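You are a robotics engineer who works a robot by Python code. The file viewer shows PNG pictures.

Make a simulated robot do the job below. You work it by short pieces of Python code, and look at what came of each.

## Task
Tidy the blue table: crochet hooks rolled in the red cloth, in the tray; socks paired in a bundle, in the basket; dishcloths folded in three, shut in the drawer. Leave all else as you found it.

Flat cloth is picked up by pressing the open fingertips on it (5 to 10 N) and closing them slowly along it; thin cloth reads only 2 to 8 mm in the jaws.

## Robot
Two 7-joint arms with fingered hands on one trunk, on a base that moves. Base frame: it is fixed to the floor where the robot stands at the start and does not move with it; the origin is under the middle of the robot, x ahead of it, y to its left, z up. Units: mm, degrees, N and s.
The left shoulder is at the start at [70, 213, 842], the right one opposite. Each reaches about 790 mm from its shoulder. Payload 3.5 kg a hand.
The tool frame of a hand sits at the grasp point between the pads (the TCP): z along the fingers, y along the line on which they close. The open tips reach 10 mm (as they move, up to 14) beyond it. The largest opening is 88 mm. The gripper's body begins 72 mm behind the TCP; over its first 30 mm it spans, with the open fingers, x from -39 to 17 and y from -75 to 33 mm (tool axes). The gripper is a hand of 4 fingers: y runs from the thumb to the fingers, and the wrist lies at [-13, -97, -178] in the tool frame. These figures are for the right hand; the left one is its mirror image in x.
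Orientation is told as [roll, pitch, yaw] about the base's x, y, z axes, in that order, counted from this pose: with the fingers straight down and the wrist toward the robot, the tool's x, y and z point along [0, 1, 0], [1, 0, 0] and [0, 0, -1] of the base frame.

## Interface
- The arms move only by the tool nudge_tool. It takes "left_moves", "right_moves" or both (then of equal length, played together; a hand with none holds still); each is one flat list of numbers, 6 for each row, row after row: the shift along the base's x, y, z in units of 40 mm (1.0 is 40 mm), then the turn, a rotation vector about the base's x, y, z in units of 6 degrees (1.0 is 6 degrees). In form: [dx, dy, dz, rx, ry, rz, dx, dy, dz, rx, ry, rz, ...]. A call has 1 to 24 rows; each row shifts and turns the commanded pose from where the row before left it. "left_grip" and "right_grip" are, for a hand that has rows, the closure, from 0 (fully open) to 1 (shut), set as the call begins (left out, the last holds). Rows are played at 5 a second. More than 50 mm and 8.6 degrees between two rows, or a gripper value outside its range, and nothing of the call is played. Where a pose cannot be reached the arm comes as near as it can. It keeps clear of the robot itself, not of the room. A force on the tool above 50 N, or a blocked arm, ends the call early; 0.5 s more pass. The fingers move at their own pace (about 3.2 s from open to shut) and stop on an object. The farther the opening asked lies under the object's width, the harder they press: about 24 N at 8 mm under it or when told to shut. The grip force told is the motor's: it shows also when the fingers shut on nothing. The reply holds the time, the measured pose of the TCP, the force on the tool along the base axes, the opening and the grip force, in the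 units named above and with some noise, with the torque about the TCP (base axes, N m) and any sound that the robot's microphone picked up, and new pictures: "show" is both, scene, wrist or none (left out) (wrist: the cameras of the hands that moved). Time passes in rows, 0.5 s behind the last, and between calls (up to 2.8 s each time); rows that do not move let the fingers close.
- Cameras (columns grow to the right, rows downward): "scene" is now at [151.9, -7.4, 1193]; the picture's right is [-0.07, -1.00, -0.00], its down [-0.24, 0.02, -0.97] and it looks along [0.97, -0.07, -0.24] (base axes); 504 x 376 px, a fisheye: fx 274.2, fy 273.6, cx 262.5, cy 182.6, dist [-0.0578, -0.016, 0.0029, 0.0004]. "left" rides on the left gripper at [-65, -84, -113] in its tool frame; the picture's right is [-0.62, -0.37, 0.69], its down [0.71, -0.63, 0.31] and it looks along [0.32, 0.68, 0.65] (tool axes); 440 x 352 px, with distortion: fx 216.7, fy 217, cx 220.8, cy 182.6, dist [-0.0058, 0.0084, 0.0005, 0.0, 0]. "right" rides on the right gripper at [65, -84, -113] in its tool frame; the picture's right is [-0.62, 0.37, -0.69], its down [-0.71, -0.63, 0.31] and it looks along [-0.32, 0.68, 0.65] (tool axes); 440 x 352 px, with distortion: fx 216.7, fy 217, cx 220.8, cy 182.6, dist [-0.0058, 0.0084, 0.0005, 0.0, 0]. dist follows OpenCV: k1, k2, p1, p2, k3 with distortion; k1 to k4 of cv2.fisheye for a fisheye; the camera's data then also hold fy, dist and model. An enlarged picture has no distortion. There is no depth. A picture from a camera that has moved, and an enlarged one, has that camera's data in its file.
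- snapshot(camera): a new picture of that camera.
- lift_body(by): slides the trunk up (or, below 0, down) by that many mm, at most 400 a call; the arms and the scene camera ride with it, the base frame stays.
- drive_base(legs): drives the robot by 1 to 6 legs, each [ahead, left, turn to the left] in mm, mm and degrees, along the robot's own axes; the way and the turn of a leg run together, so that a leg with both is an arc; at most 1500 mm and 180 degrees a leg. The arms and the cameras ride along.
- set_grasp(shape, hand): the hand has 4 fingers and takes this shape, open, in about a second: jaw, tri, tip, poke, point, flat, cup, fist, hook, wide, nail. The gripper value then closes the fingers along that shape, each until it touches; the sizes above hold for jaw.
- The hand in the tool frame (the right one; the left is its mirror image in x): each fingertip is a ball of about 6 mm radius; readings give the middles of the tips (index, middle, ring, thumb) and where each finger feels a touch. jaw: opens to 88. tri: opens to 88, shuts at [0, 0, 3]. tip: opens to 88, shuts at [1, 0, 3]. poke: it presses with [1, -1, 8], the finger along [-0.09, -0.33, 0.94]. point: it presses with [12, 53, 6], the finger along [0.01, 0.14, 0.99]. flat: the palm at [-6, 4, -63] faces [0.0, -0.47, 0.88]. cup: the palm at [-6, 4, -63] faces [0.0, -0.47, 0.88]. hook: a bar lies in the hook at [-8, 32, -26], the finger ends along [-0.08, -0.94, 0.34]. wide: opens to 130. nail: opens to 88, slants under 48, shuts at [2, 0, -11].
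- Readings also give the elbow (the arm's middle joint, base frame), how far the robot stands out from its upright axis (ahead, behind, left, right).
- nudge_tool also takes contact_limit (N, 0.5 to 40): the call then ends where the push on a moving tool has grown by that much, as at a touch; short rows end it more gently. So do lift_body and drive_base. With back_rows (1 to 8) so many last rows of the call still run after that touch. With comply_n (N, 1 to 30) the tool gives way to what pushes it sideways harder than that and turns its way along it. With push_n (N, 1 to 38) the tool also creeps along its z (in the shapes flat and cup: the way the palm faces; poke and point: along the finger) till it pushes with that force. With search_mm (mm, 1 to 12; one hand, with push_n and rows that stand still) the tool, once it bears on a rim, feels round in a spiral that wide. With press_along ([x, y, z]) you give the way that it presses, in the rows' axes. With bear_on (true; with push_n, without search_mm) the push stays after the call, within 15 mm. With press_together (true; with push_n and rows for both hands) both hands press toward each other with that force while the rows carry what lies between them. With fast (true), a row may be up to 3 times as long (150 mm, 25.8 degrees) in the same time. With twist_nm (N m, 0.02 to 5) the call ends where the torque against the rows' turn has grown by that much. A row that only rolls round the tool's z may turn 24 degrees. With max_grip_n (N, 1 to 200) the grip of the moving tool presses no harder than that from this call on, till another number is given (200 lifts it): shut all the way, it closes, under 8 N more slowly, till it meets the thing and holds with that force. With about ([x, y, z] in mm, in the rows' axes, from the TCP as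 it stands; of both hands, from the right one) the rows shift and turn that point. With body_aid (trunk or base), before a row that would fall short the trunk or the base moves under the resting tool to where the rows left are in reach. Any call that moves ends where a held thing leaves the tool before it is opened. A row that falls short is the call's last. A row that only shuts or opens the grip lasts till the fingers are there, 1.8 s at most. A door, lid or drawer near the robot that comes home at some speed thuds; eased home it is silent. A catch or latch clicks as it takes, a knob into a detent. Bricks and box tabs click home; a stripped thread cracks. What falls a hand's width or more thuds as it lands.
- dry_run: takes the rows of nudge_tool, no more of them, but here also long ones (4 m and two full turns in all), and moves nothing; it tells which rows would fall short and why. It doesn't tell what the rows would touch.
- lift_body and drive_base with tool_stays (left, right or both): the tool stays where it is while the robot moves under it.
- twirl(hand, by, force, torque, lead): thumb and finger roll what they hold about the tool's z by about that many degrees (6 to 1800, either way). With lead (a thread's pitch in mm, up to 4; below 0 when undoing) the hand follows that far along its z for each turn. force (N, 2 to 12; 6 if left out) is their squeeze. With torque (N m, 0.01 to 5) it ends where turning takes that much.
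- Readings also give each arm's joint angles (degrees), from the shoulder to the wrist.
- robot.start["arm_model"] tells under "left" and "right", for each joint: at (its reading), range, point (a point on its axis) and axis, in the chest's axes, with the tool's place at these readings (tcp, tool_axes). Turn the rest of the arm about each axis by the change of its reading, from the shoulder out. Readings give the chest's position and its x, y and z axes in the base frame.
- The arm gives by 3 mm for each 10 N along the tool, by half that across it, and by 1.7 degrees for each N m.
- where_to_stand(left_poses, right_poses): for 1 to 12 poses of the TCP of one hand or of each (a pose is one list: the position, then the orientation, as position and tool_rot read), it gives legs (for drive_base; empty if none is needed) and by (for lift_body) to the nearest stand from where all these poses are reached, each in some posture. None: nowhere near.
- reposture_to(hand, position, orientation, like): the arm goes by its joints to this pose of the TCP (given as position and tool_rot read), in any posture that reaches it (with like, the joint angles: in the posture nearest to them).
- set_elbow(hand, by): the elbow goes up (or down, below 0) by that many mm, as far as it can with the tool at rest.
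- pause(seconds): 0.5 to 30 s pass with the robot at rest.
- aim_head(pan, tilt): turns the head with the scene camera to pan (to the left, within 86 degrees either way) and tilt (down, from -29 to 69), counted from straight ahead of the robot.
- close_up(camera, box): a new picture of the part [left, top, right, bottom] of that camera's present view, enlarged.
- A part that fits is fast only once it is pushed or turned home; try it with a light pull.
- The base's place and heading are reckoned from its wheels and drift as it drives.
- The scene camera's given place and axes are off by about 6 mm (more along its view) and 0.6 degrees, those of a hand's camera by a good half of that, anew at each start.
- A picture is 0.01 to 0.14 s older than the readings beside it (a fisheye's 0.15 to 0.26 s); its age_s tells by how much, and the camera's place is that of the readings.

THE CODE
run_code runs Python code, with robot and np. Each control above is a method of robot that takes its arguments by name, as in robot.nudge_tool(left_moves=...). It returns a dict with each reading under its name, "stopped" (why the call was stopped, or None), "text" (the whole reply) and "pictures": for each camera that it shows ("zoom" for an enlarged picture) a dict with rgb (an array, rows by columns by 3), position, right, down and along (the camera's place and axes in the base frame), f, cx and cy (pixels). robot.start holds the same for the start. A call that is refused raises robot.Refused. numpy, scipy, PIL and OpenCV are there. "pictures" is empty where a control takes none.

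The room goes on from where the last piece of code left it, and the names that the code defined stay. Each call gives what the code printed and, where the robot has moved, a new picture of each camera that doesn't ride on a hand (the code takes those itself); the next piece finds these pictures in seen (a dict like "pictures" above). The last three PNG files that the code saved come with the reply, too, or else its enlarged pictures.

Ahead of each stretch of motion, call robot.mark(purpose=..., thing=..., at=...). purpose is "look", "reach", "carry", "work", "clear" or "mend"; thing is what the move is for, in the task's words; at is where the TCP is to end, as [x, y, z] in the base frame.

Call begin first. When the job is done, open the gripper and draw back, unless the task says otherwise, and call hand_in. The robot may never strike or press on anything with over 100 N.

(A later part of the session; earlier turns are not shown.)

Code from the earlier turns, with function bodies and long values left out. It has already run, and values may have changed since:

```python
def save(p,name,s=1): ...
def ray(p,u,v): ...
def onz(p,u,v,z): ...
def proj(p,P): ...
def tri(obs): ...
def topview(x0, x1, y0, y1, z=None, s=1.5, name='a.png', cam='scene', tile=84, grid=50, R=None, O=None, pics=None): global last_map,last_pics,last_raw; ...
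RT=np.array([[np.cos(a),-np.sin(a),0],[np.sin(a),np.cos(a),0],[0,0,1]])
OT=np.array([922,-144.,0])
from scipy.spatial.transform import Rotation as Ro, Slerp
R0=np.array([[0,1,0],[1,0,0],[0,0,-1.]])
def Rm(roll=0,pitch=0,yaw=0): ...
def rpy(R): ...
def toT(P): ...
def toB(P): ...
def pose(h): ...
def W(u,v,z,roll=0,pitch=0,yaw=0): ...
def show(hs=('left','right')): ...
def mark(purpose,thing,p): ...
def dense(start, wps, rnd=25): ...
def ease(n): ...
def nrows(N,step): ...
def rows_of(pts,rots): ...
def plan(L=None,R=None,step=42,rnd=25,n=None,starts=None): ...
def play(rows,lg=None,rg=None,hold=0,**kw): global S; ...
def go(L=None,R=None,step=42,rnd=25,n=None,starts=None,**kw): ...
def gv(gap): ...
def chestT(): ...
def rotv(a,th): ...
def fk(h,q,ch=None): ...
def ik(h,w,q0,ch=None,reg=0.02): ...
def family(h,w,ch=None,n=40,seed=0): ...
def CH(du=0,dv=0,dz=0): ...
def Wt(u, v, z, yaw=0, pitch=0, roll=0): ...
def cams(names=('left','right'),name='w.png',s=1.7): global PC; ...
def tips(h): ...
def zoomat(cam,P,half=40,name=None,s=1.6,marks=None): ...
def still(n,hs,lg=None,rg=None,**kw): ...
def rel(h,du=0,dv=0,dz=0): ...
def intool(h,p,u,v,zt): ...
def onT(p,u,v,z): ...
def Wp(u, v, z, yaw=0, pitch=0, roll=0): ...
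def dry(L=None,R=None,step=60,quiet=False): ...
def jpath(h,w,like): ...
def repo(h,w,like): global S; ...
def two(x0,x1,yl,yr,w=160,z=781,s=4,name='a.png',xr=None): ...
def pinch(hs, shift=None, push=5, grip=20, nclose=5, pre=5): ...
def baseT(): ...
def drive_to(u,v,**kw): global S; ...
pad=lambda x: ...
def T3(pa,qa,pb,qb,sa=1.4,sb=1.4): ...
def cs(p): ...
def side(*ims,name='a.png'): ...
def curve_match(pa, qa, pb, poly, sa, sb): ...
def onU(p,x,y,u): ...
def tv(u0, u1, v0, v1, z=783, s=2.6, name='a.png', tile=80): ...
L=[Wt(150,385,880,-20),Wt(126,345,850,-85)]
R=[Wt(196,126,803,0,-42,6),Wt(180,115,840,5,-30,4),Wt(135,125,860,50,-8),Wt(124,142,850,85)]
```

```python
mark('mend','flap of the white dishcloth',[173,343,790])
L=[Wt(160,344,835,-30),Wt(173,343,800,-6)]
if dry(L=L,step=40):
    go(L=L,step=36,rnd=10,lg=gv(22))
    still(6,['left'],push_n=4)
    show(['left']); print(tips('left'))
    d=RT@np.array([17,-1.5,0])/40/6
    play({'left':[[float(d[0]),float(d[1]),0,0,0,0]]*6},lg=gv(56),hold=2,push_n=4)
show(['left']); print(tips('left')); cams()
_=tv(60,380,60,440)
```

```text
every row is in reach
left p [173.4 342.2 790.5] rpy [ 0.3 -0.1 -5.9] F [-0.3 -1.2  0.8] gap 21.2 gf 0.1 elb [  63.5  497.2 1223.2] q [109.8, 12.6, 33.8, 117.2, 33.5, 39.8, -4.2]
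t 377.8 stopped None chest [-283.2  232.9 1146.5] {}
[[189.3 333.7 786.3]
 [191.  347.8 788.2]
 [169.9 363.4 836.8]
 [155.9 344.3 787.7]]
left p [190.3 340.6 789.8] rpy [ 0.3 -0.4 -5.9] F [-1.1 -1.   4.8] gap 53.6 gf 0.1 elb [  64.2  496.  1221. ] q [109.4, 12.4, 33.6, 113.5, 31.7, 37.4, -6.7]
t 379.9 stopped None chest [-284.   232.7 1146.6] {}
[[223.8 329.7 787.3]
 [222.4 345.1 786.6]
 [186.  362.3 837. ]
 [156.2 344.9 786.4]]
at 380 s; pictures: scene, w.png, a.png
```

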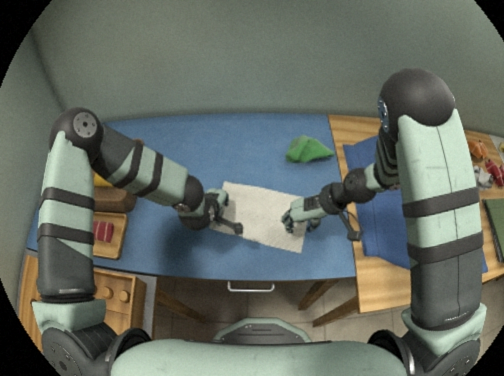

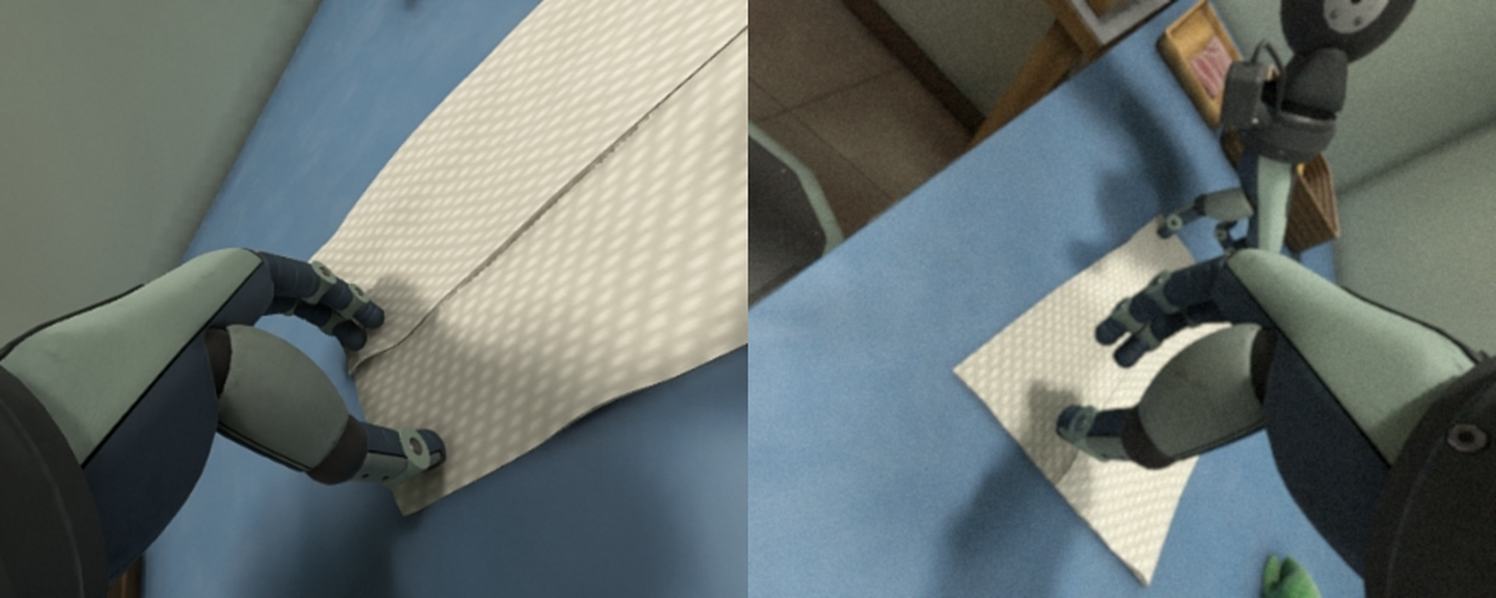

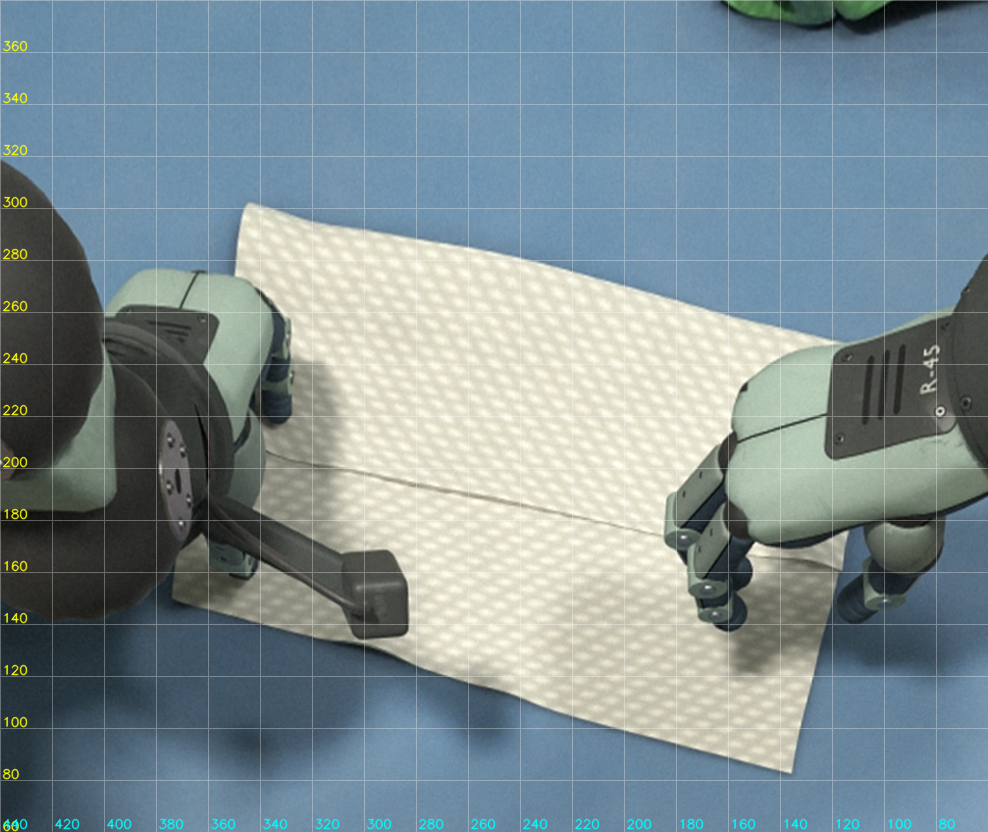

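```python
p,R_=pose('left')
rows=plan(L=[(p+np.array([9,-2,0]),Wt(0,0,0,-8,-2)[1])],n=4)
play(rows,lg=gv(74),hold=2,push_n=5)
show(['left']); print(tips('left'))
mark('reach','near corners of the white dishcloth',[152,352,790])
go(L=[rel('left',0,0,25),Wt(150,352,835,-60),Wt(150,352,828,-98)],R=[Wt(97,157,828,70)],step=40,rnd=12,lg=gv(30))
show(); cams()
_=tv(60,380,60,440)
```

```text
left p [199.8 337.9 788.6] rpy [-0.  -2.1 -8.1] F [ 0.3 -0.6  5. ] gap 75.2 gf 0.0 elb [  64.5  499.1 1218. ] q [108.9, 12.9, 32.4, 112.3, 27.4, 38.4, -11.6]
t 381.6 stopped None chest [-283.5  232.8 1146.6] {'left_touch': [None, None, None, [0.4, -43.7, 8.1]]}
[[240.9 325.1 785.9]
 [246.8 339.7 787.3]
 [194.9 360.1 835.4]
 [155.7 344.  784.7]]
left p [148.7 352.  825.6] rpy [ -0.1   0.2 -98. ] F [ 0.  -0.9 -0.2] gap 30.4 gf 0.1 elb [  41.1  544.6 1250.1] q [117.2, 20.6, 16.0, 102.0, -12.8, -27.0, -102.4]
right p [ 96.8 156.8 827.7] rpy [ 0.2  0.2 70.1] F [ 0.5 -0.3  0. ] gap 28.4 gf 0.1 elb [  43.9   65.  1283.9] q [123.4, -9.1, -8.4, 123.8, -46.6, 13.7, -71.0]
t 384.9 stopped None chest [-282.9  233.1 1146.5] {}
at 385 s; pictures: scene, w.png, a.png
```

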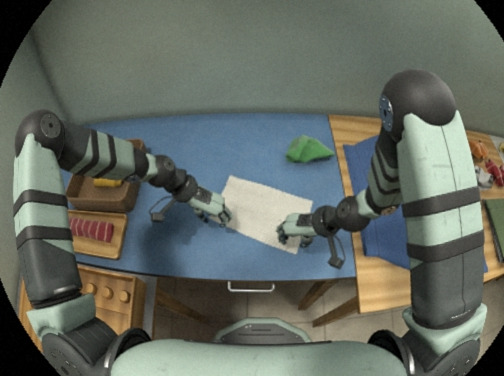

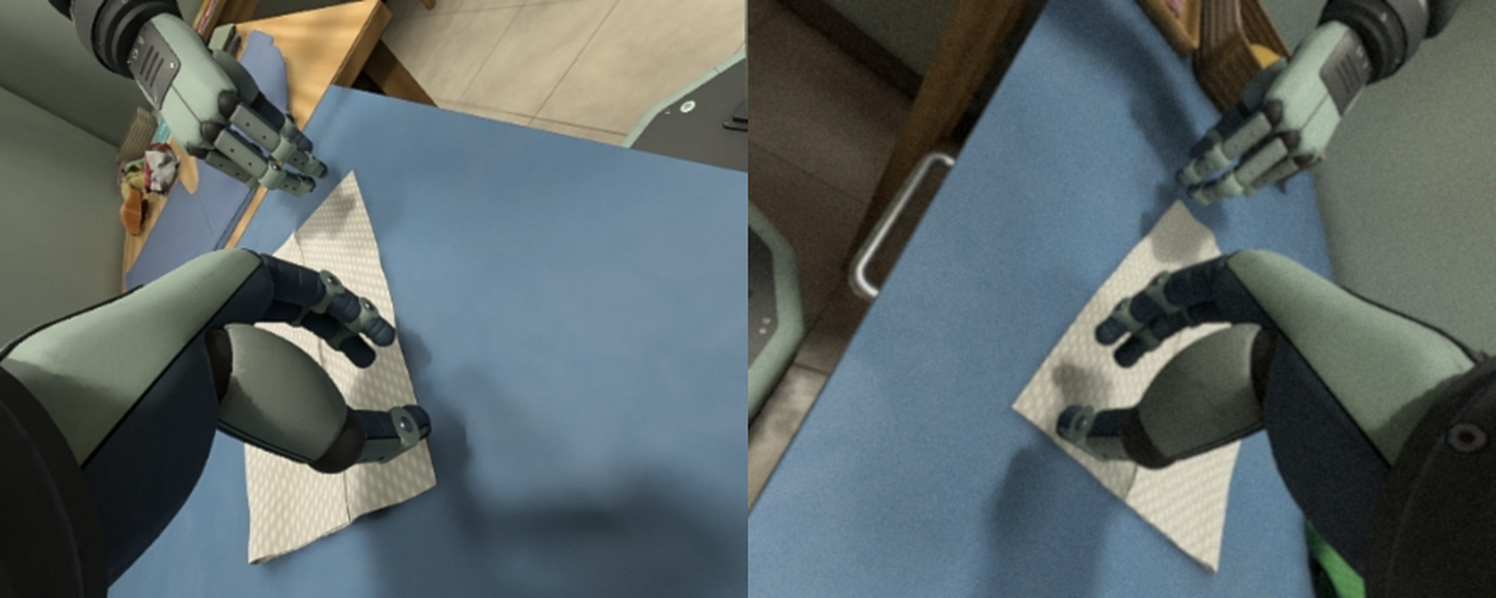

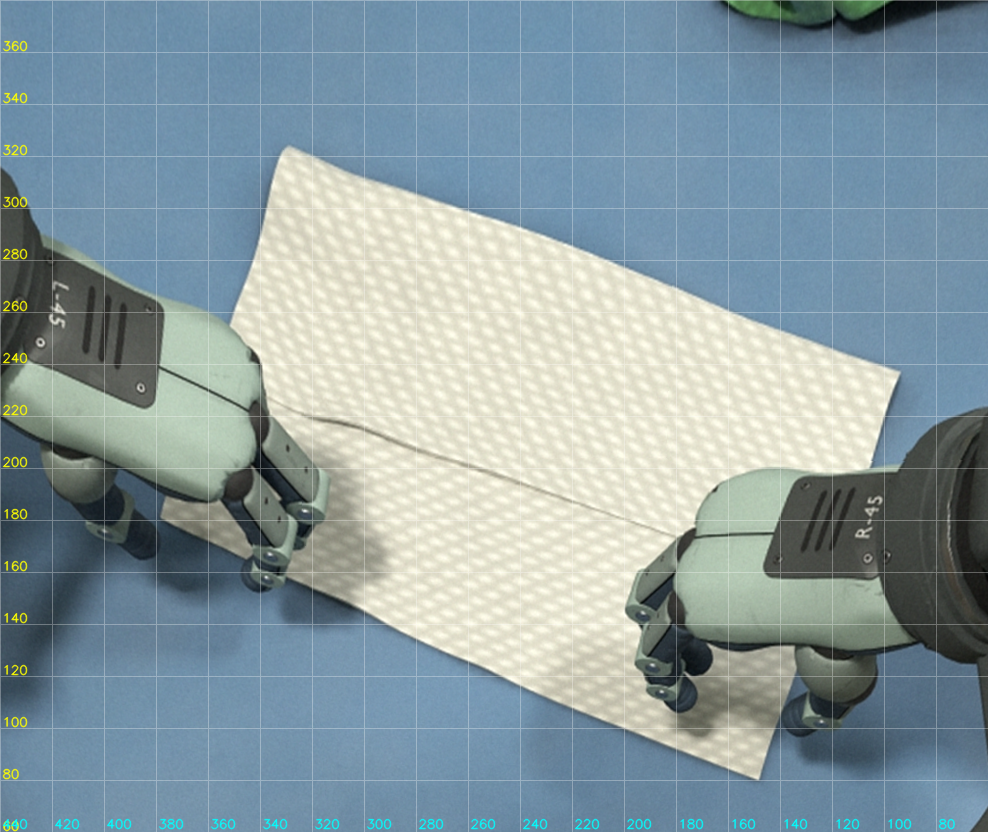

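```python
show(['left','right'])
tv(0,600,0,600,780,1.5,'top.png')
PC=cams()
```

```text
left p [148.7 352.  825.6] rpy [ -0.1   0.2 -98. ] F [ 0.  -0.9 -0.2] gap 30.4 gf 0.1 elb [  41.1  544.6 1250.1] q [117.2, 20.6, 16.0, 102.0, -12.8, -27.0, -102.4]
right p [ 96.8 156.8 827.7] rpy [ 0.2  0.2 70.1] F [ 0.5 -0.3  0. ] gap 28.4 gf 0.1 elb [  43.9   65.  1283.9] q [123.4, -9.1, -8.4, 123.8, -46.6, 13.7, -71.0]
t 384.9 stopped None chest [-282.9  233.1 1146.5] {}
at 385 s; pictures: top.png, w.png
```

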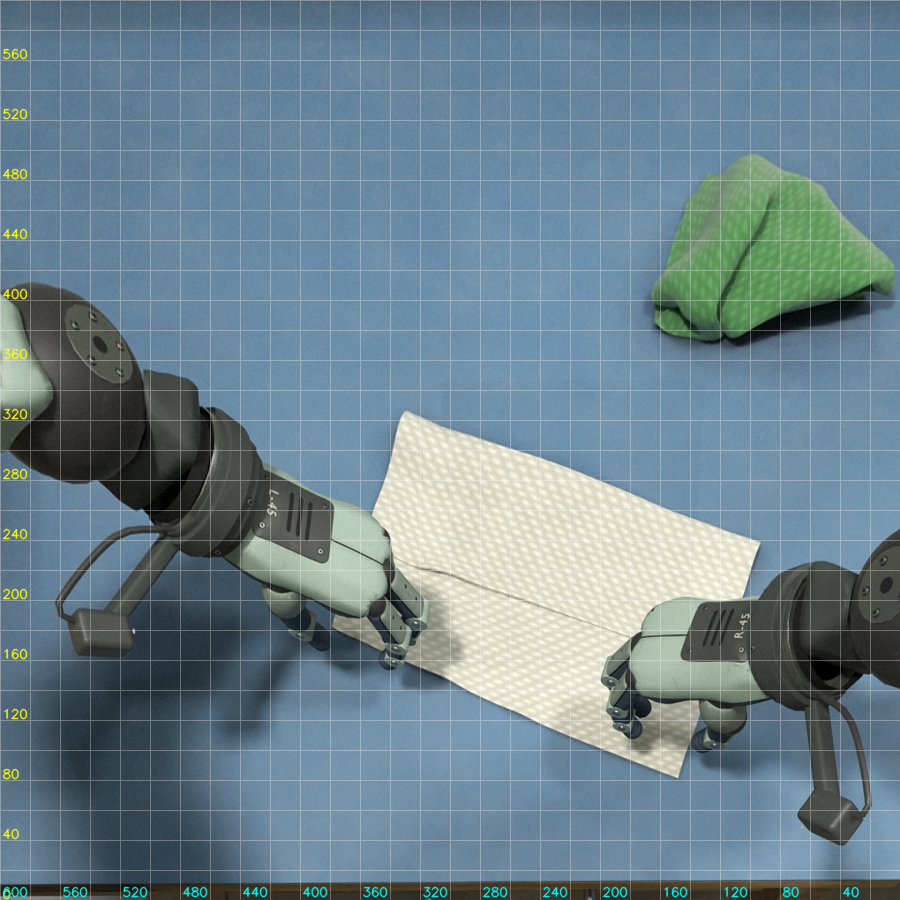

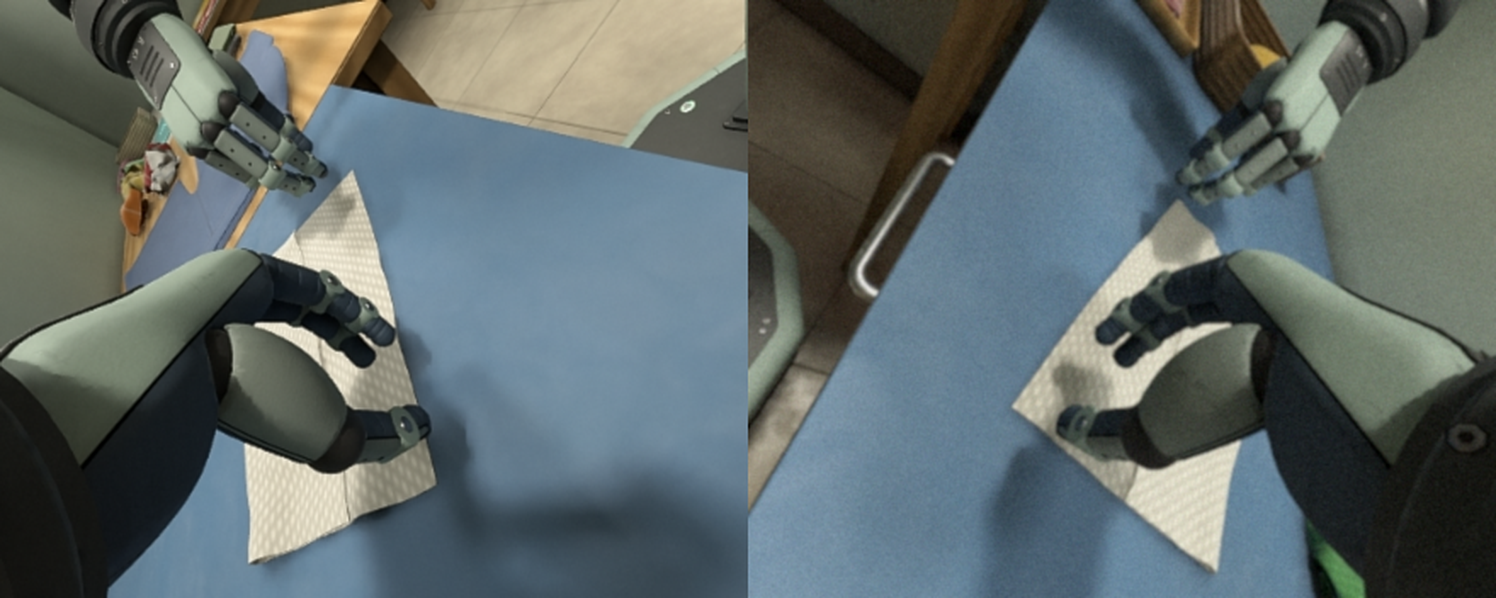

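```python
print(tips('left'),tips('right'))
ea=np.array([0.925,-0.38]); el=np.array([0.38,0.925])
CL=np.array([181,378.]); FL=np.array([325,331.])
pl=CL+13*ea-29*el; pr=FL-32*ea-35*el
print(pl,pr)
L=[Wt(pl[0]-3,pl[1]+1,815,-112),Wt(*pl,796,-112)]
R=[Wt(pr[0]-25,pr[1]-25,826,66),Wt(*pr,802,66)]
ok=dry(L,R)
print(ok)
ok2=dry(R=R+[Wt(*(pr+27*ea),794,66)])
```

```text
[[139.2 332.3 822.1]
 [153.  330.6 822.5]
 [171.2 354.3 871.4]
 [152.  373.7 823.3]] [[ 97.3 179.2 824.1]
 [109.8 173.3 824.3]
 [114.2 143.8 873.5]
 [ 89.9 136.6 824.8]]
[182.  346.2] [282.1 310.8]
every row is in reach
True
every row is in reach
at 385 s; pictures: scene
```

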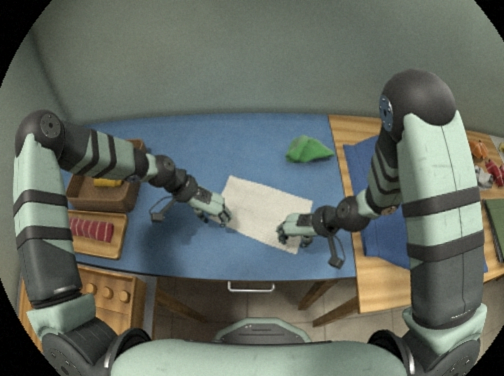

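```python
mark('reach','white dishcloth',[*pl,790])
go(L,R,step=36)
show(['left','right'])
pinch(['left'],shift={'left':[*(-14*el),0]},push=6,grip=22)
tv(40,400,60,460,782,2.2,'top.png')
cams()
```

```text
left p [182.9 346.9 795.9] rpy [  -0.1   -0.1 -112.2] F [ 0.2 -1.1 -0.3] gap 30.4 gf 0.0 elb [  64.   513.1 1205.8] q [107.0, 14.2, 17.1, 82.9, -15.9, -42.1, -109.0]
right p [282.6 312.2 801.3] rpy [-0.2 -0.2 65.9] F [-0.  -0.3  0.5] gap 28.4 gf 0.1 elb [  67.9  103.6 1179.9] q [102.2, -14.8, 11.7, 62.1, -19.8, -13.5, -41.3]
t 387.7 stopped None chest [-282.2  233.7 1147.4] {}
left p [183.4 345.5 789. ] rpy [   0.    -0.2 -112.3] F [-0.8 -0.4  6.8] gap 31.6 gf 0.0 elb [  66.   511.9 1198.1] q [105.6, 14.0, 17.2, 81.5, -16.2, -42.1, -109.1]
t 389.2 stopped None chest [-283.   233.7 1147.5] {}
left p [178.3 332.6 789.9] rpy [   0.2    0.  -112.3] F [-0.4  0.4  7.1] gap 0.0 gf 22.1 elb [  67.3  504.8 1202. ] q [106.1, 12.8, 17.8, 83.2, -15.8, -40.2, -108.3]
t 391.3 stopped None chest [-283.1  233.6 1147.5] {}
at 392 s; pictures: scene, top.png, w.png
```

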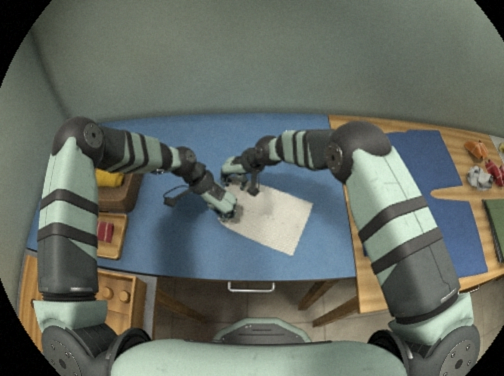

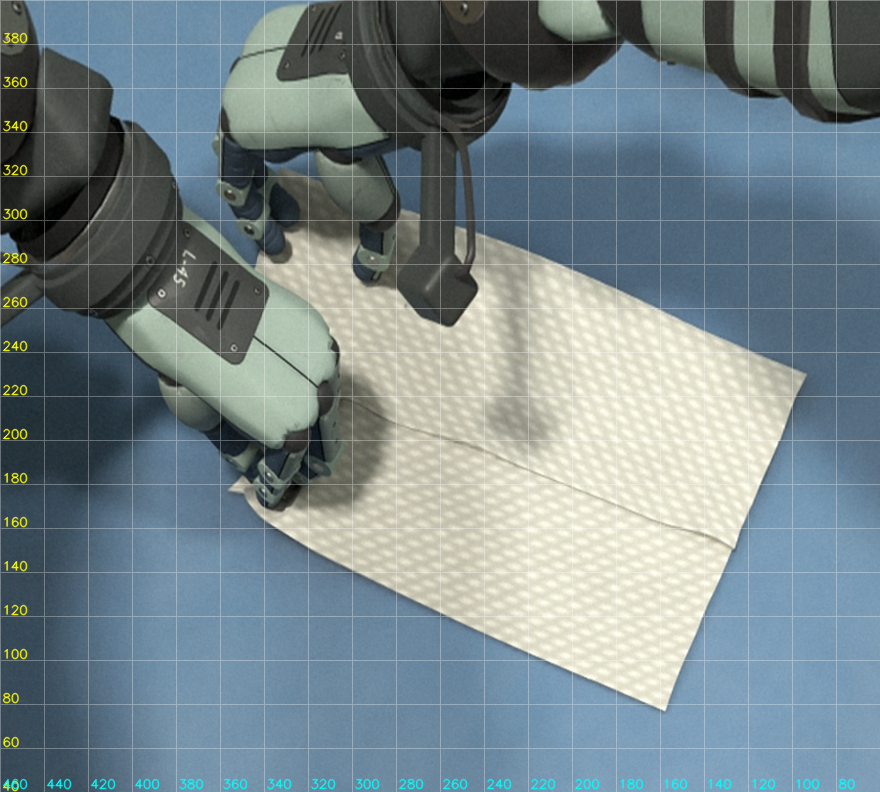

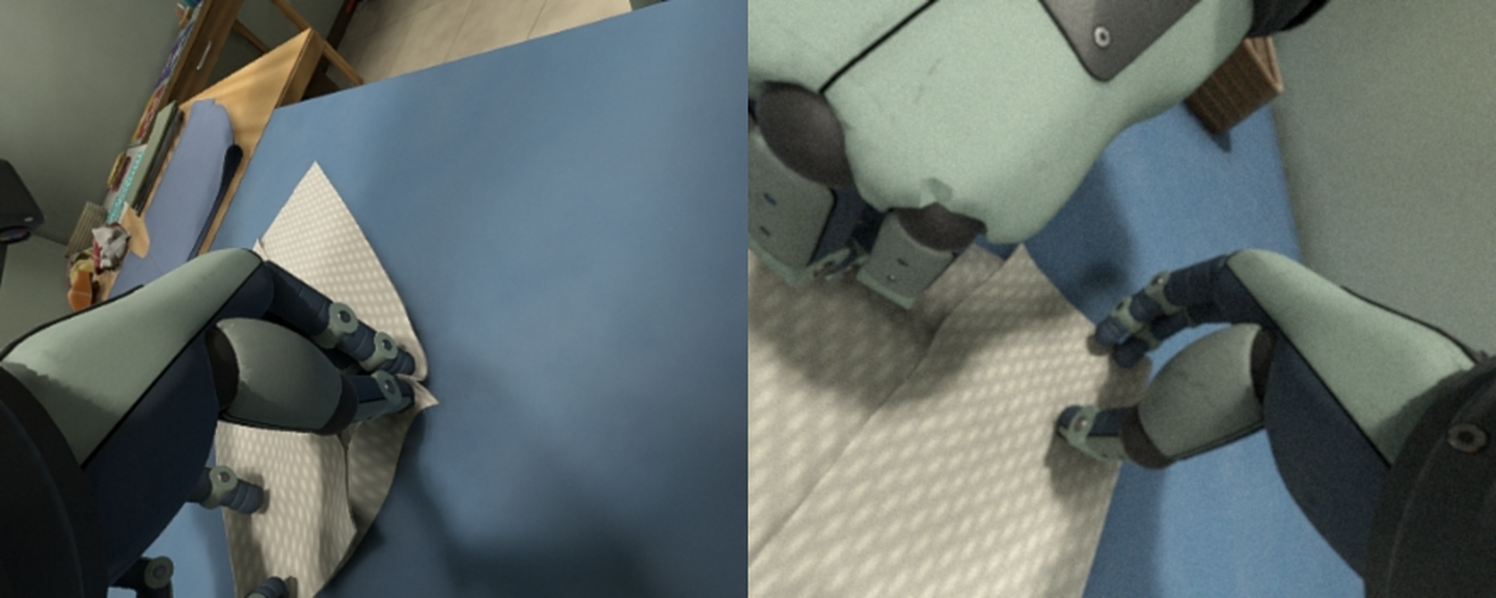

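```python
ea=np.array([0.92,-0.39]); el=np.array([0.39,0.92])
p0=pose('right')[0][:2]-6*el-3*ea
mark('mend','white dishcloth flap',[*(p0+25*ea),792])
go(R=[Wt(*p0,795,66)],n=2)
still(3,['right'],push_n=2.5); show(['right'])
d=RT@np.array([*(25*ea),0])/40/6
play({'right':[[float(d[0]),float(d[1]),0,0,0,0]]*6},hold=1,push_n=2.5); show(['left','right'])
tv(40,400,60,460,782,2.2,'top.png')
cams()
```

```text
right p [276.8 307.4 795.1] rpy [ 0.2  0.  65.9] F [0.  0.1 1.4] gap 30.4 gf 0.1 elb [  68.8  101.5 1178.2] q [101.8, -14.4, 11.4, 63.3, -20.2, -12.7, -41.8]
t 393.5 stopped None chest [-283.   233.8 1147.5] {}
left p [178.7 333.  789.7] rpy [   0.2    0.  -112.2] F [1.  0.2 6.6] gap 0.0 gf 22.2 elb [  67.4  504.6 1201. ] q [106.1, 12.8, 17.8, 83.0, -15.8, -40.2, -108.3]
right p [299.9 297.8 795.5] rpy [ 0.2  0.  65.9] F [-1.1 -0.3  2.5] gap 28.0 gf 0.2 elb [  72.    94.1 1160. ] q [98.1, -12.9, 10.9, 54.8, -21.0, -18.3, -41.9]
t 395.4 stopped None chest [-283.3  233.8 1147.5] {}
at 395 s; pictures: scene, top.png, w.png
```

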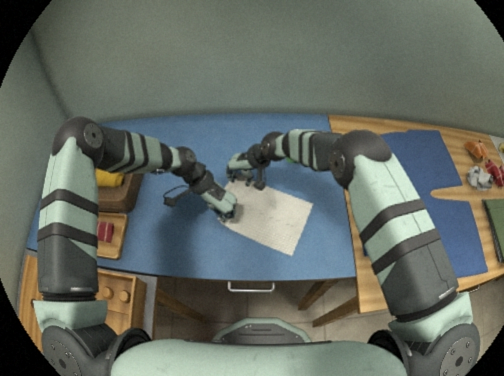

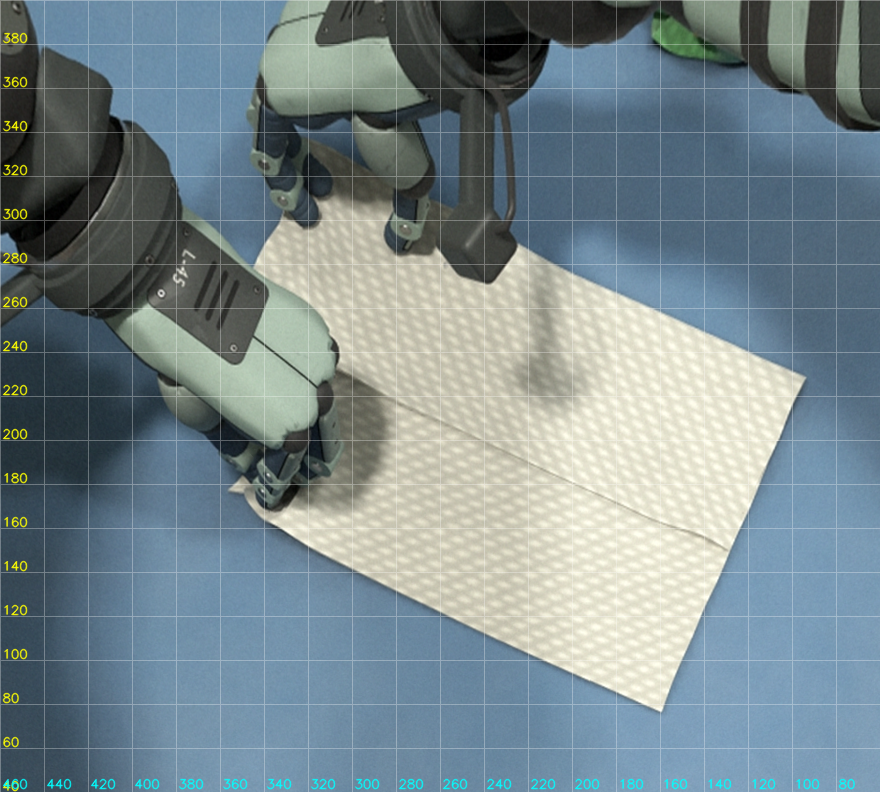

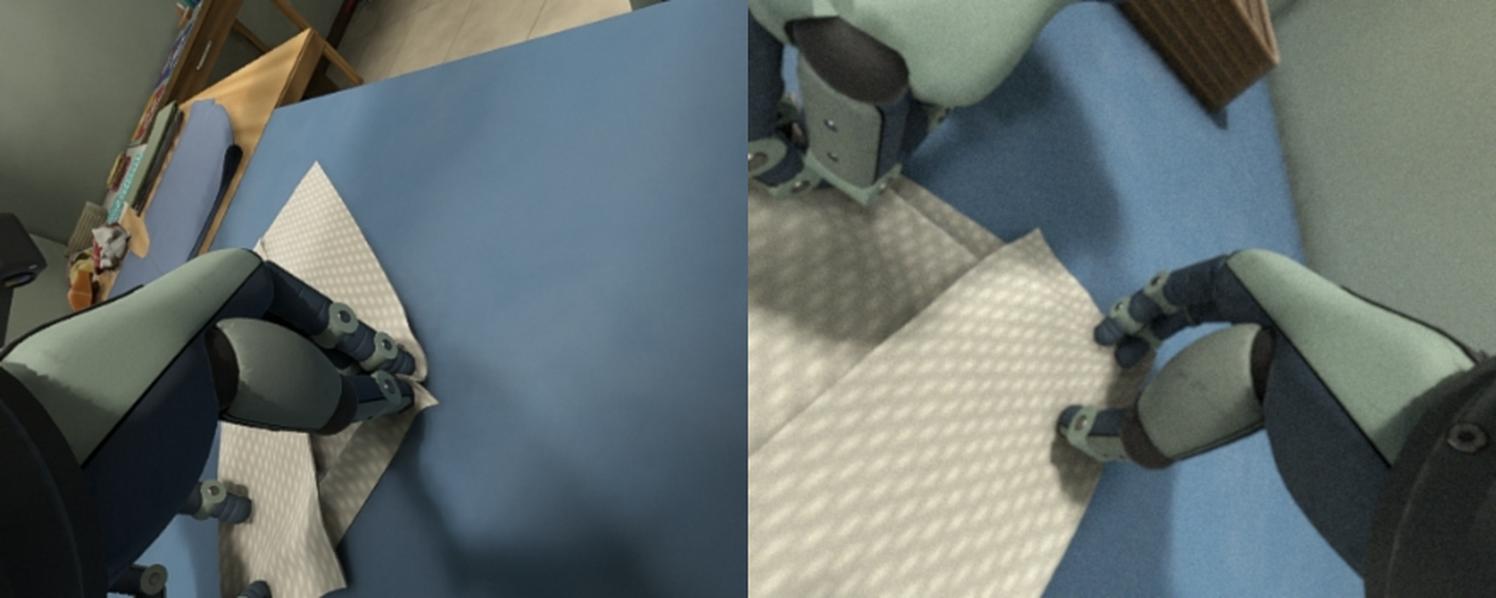

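```python
ea=np.array([0.912,-0.41]); el=np.array([0.41,0.912])
CR=np.array([77,159.]); pr=CR+14*ea+29*el
R=[rel('right',0,-3,22),Wt(250,215,830,66),Wt(135,168,828,66),Wt(pr[0]+2,pr[1]-1,812,66),Wt(*pr,797,66)]
if dry(R=R):
    mark('reach','white dishcloth',[*pr,792])
    go(R=R,step=40)
    show(['right'])
    tv(40,400,60,460,782,2.2,'top.png')
    cams()
```

```text
every row is in reach
right p [100.9 179.3 796. ] rpy [-0.  -0.1 65.8] F [-0.5 -0.7  0. ] gap 28.0 gf 0.1 elb [  59.5   41.  1256.9] q [117.4, -3.2, 2.6, 120.4, -33.3, 19.6, -68.2]
t 397.7 stopped None chest [-283.3  233.3 1147.5] {}
at 398 s; pictures: scene, top.png, w.png
```

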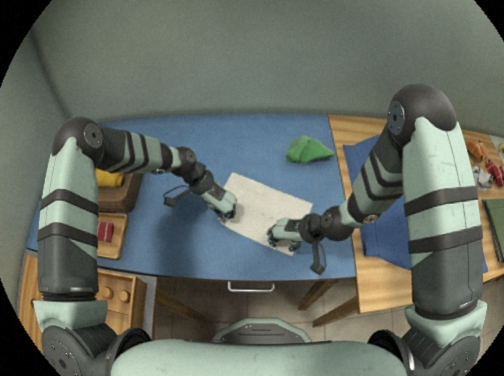

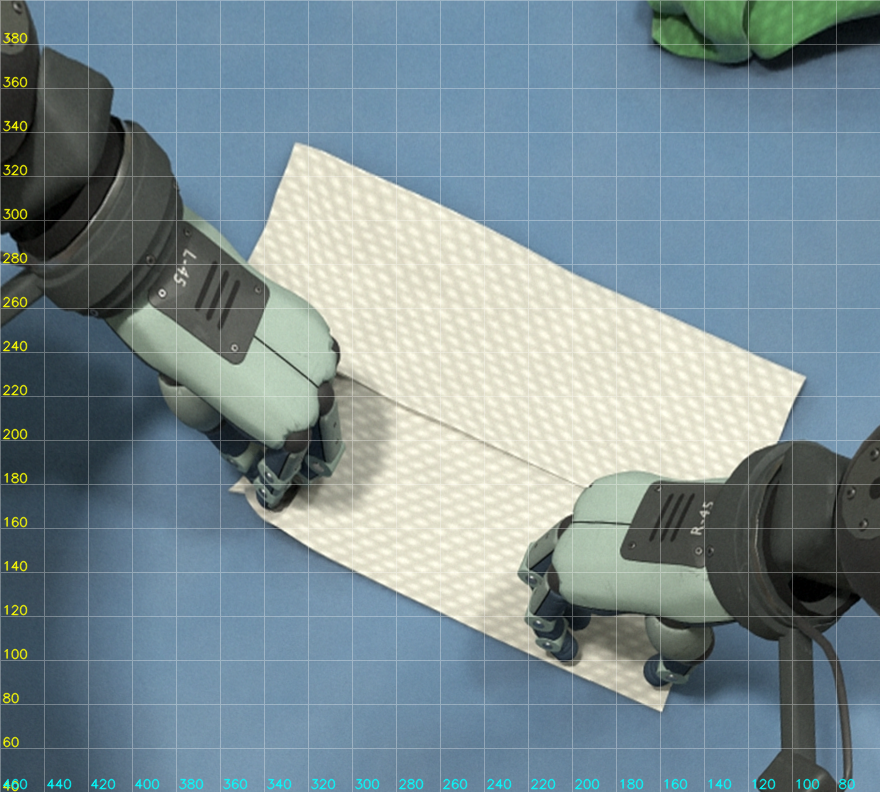

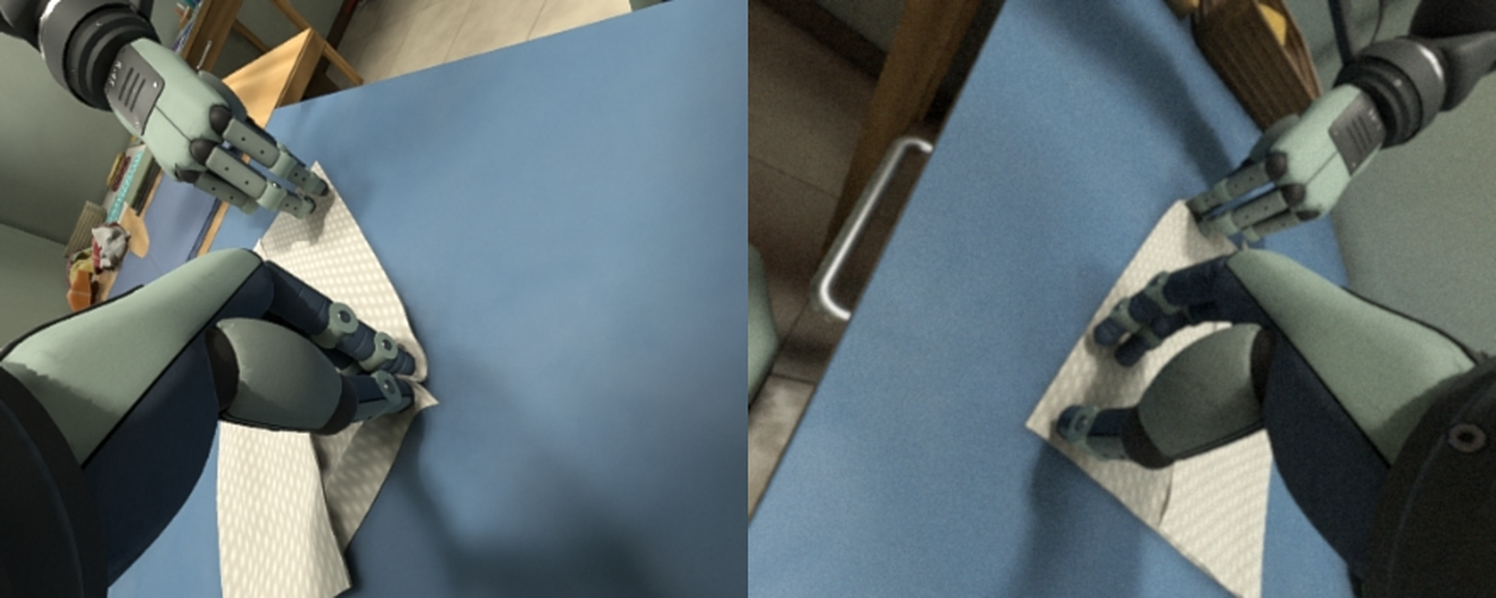

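```python
pinch(['right'],shift={'right':[*(14*el),0]},push=6,grip=22)
PHI=-24.2
def Wl(O,a,l,z,yaw,pitch,phi=None):
    phi=PHI if phi is None else phi
    c,s=np.cos(np.radians(phi)),np.sin(np.radians(phi))
    p=np.array(O[:2])+a*np.array([c,s])+l*np.array([-s,c])
    Rm=Ro.from_euler('z',phi,degrees=True).as_matrix()@Ro.from_euler('y',pitch,degrees=True).as_matrix()@Ro.from_euler('z',yaw-phi,degrees=True).as_matrix()@R0
    return (np.array([p[0],p[1],z]),Rm)
OL=pose('left')[0].copy(); OR_=pose('right')[0].copy()
arc=[(10,818,6),(40,843,18),(76,848,30),(104,834,42),(120,815,50)]
L=[Wl(OL,a,0,z,-112,p) for a,z,p in arc]; R=[Wl(OR_,a,0,z+2,66,p) for a,z,p in arc]
print(dry(L,R,step=30))
tv(40,400,60,460,782,2.2,'top.png')
cams()
```

```text
right p [101.2 179.5 791.8] rpy [ 0.1 -0.1 65.8] F [-0.4 -0.5  5.3] gap 32.4 gf 0.8 elb [  61.5   40.8 1252.9] q [116.5, -3.2, 2.5, 119.7, -33.3, 19.5, -68.3]
t 399.1 stopped None chest [-284.1  233.4 1147.5] {}
right p [107.  192.5 791.1] rpy [ 0.1 -0.3 65.8] F [-0.8 -1.3  7.5] gap 6.4 gf 21.6 elb [  60.7   50.1 1252. ] q [116.3, -4.8, 4.2, 117.8, -31.9, 19.5, -65.5]
t 401.0 stopped None chest [-284.2  233.3 1147.5] {}
left hand would fall short: row 6, 7, 8, 9, 10, 11 (row 6: the arm would meet the robot's body; short by 11.0 mm and 4.0 degrees; no clear posture reaches the last pose from here; it does with the base 200.0 mm ahead and 0.0 to the left; with body_aid the robot looks for a place from which the rows are in reach)
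False
at 401 s; pictures: scene, top.png, w.png
```

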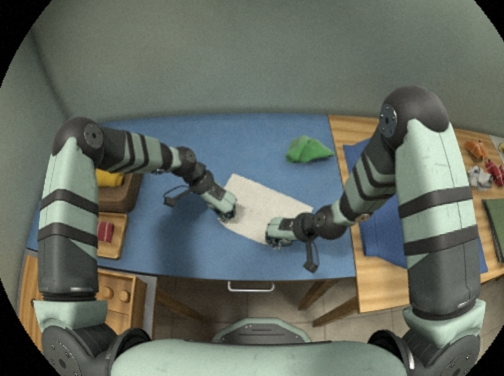

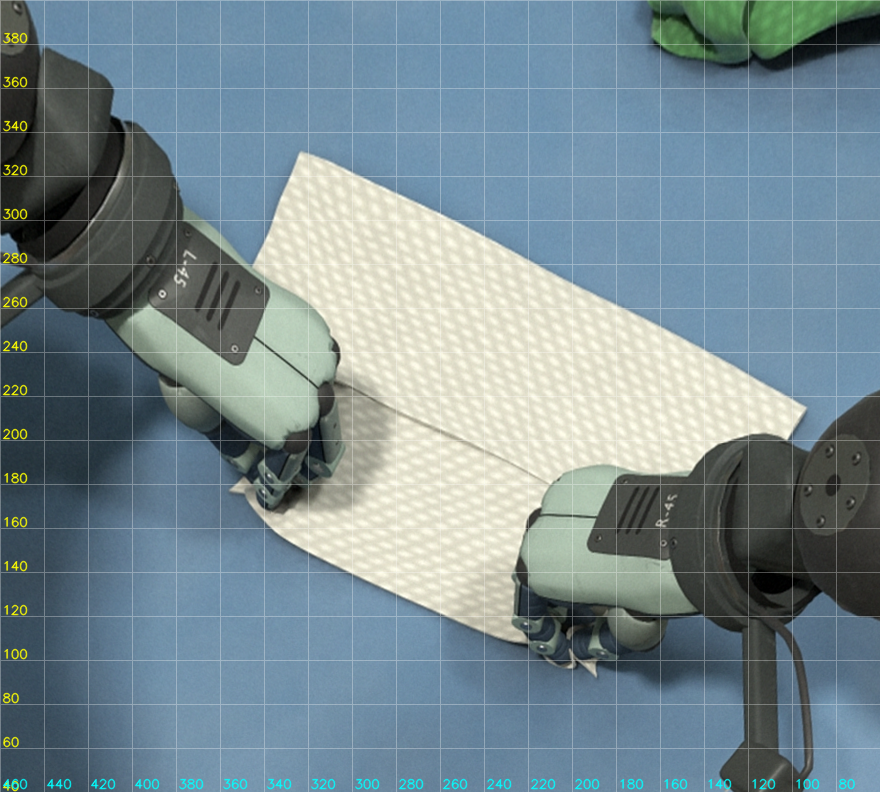

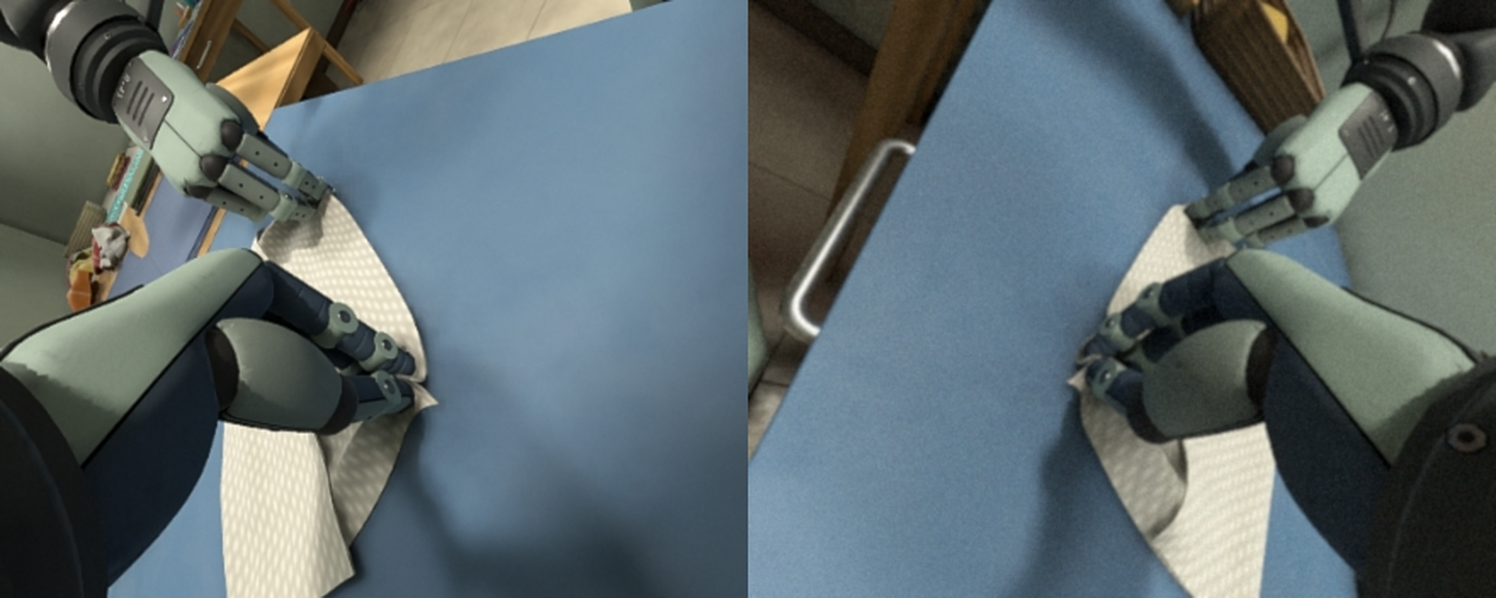

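```python
def Wl2(O,a,l,z,yaw,pitch,roll,phi=None):
    w=Wl(O,a,l,z,yaw,pitch,phi)
    # extra lean about the hand's own x (roll>0: fingers point further along +y of the tool)
    return (w[0], w[1]@Ro.from_euler('x',-roll,degrees=True).as_matrix())
for pm,yw,rl in [(35,-112,0),(25,-112,0),(15,-112,0),(35,-100,0),(35,-112,15),(35,-112,-15),(45,-100,15),(45,-100,-15),(45,-90,0)]:
    L=[Wl2(OL,a,0,z,-112+(yw+112)*p/50,p*pm/50,rl*p/50) for a,z,p in arc]
    print(pm,yw,rl,end=' '); 
    rows=plan(L,None,30); r=robot.dry_run(left_moves=[x for q in rows['left'] for x in q]); print(r['text'][:130].replace('\n',' '))
```

```text
35 -112 0 left hand would fall short: row 6, 7, 8, 9 (row 6: the arm is stretched; short by 14.0 mm and 4.0 degrees; no clear posture reache
25 -112 0 left hand would fall short: row 5, 6, 7 (row 5: the arm is stretched; short by 5.0 mm and 1.0 degrees; no clear posture reaches th
15 -112 0 left hand would fall short: row 6, 7 (row 6: the arm is stretched; short by 16.0 mm and 2.0 degrees; no clear posture reaches the 
35 -100 0 left hand would fall short: row 6, 7, 8, 9 (row 6: the arm is stretched; short by 8.0 mm and 2.0 degrees; no clear posture reaches
35 -112 15 left hand would fall short: row 6, 7, 8, 9 (row 6: the arm is stretched; short by 17.0 mm and 5.0 degrees; no clear posture reache
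35 -112 -15 left hand would fall short: row 6, 7, 8, 9 (row 6: the arm would meet the robot's body; short by 12.0 mm and 3.0 degrees; no clear
45 -100 15 left hand would fall short: row 7, 8, 9, 10, 11 (row 7: the arm is stretched; short by 14.0 mm and 5.0 degrees; no clear posture r
45 -100 -15 left hand would fall short: row 7, 8, 9, 10, 11 (row 7: the arm is stretched; short by 14.0 mm and 5.0 degrees; no clear posture r
45 -90 0 left hand would fall short: row 7, 8, 9, 10, 11 (row 7: the arm would meet the robot's body; short by 10.0 mm and 4.0 degrees; no
at 401 s; pictures: scene
```

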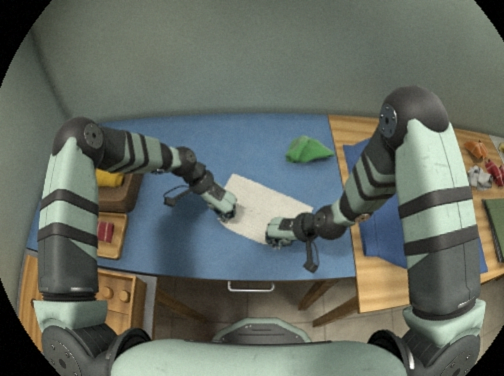

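```python
def drag(uh,vc=243,z=803):
    pL,pR=pose('left')[0],pose('right')[0]; m0=(pL+pR)[:2]/2; d=np.linalg.norm((pL-pR)[:2])/2+1
    a0=np.degrees(np.arctan2(*(pL-pR)[:2]*[-1,1])); L=[];R=[]
    for t,r in [(0.15,0.15),(0.4,0.5),(0.7,0.88),(1,1)]:
        m=m0+(np.array([uh,vc])-m0)*t; a=a0*(1-r); e=np.array([-np.sin(np.radians(a)),np.cos(np.radians(a))])
        L.append(Wt(*(m+d*e),z,-112+(22)*r)); R.append(Wt(*(m-d*e),z+2,66+24*r))
    return L,R,a0
for uh in (-5,15):
    L,R,a0=drag(uh); print(uh,a0,L[-1][0],R[-1][0])
    dry(L,R,step=40)
    L2=[Wl(L[-1][0],a,0,z,-90,p,0) for a,z,p in arc]; R2=[Wl(R[-1][0],a,0,z+2,90,p,0) for a,z,p in arc]
    dry(L+L2,R+R2,step=40)
```

```text
-5 -27.03166998669262 [ -5.  322.6 803. ] [ -5.  163.4 805. ]
every row is in reach
every row is in reach
15 -27.03166998669262 [ 15.  322.6 803. ] [ 15.  163.4 805. ]
every row is in reach
every row is in reach
at 401 s; pictures: scene
```

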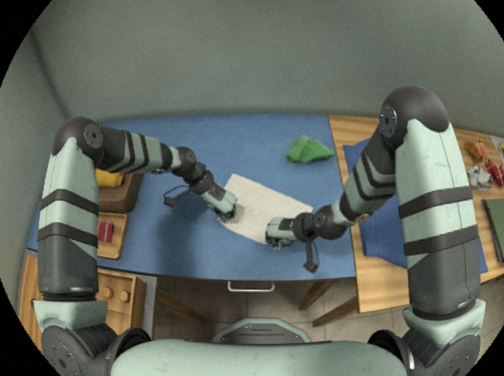

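```python
def drag(uh,vc=243,z=803):
    pL,pR=pose('left')[0],pose('right')[0]; m0=(pL+pR)[:2]/2; d=np.linalg.norm((pL-pR)[:2])/2+1
    a0=np.degrees(np.arctan2(*(pL-pR)[:2]*[-1,1])); L=[];R=[]
    for t,r in [(0.15,0.15),(0.4,0.5),(0.7,0.88),(1,1)]:
        m=m0+(np.array([uh,vc])-m0)*t; a=a0*(1-r); e=np.array([-np.sin(np.radians(a)),np.cos(np.radians(a))])
        L.append(Wt(*(m+d*e),z,-112+25*r)); R.append(Wt(*(m-d*e),z+2,66+25*r))
    return L,R,a0
L,R,a0=drag(-15)
L2=[Wl(L[-1][0],a,0,z,-87,p,0) for a,z,p in arc]; R2=[Wl(R[-1][0],a,0,z+2,91,p,0) for a,z,p in arc]
if dry(L+L2,R+R2,step=40):
    mark('carry','white dishcloth',L[-1][0])
    go(L,R,step=22)
    show(['left','right'])
    tv(-60,300,40,440,782,2.2,'top.png')
    cams()
```

```text
every row is in reach
left p [-16.2 322.8 801.1] rpy [ -0.3   0.  -86.8] F [ 0.2 -1.1 -0.1] gap 0.0 gf 22.5 elb [  42.   560.7 1232.1] q [113.7, 23.6, 13.1, 137.2, -15.1, 14.7, -107.2]
right p [-14.7 163.3 803.7] rpy [-0.3  0.4 91. ] F [-0.  -0.2  0. ] gap 4.4 gf 22.1 elb [  60.7   32.9 1254.7] q [116.8, -2.1, -1.4, 136.1, -40.6, 15.7, -102.2]
t 403.7 stopped None chest [-283.7  233.4 1147.7] {}
at 405 s; pictures: scene, top.png, w.png
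```

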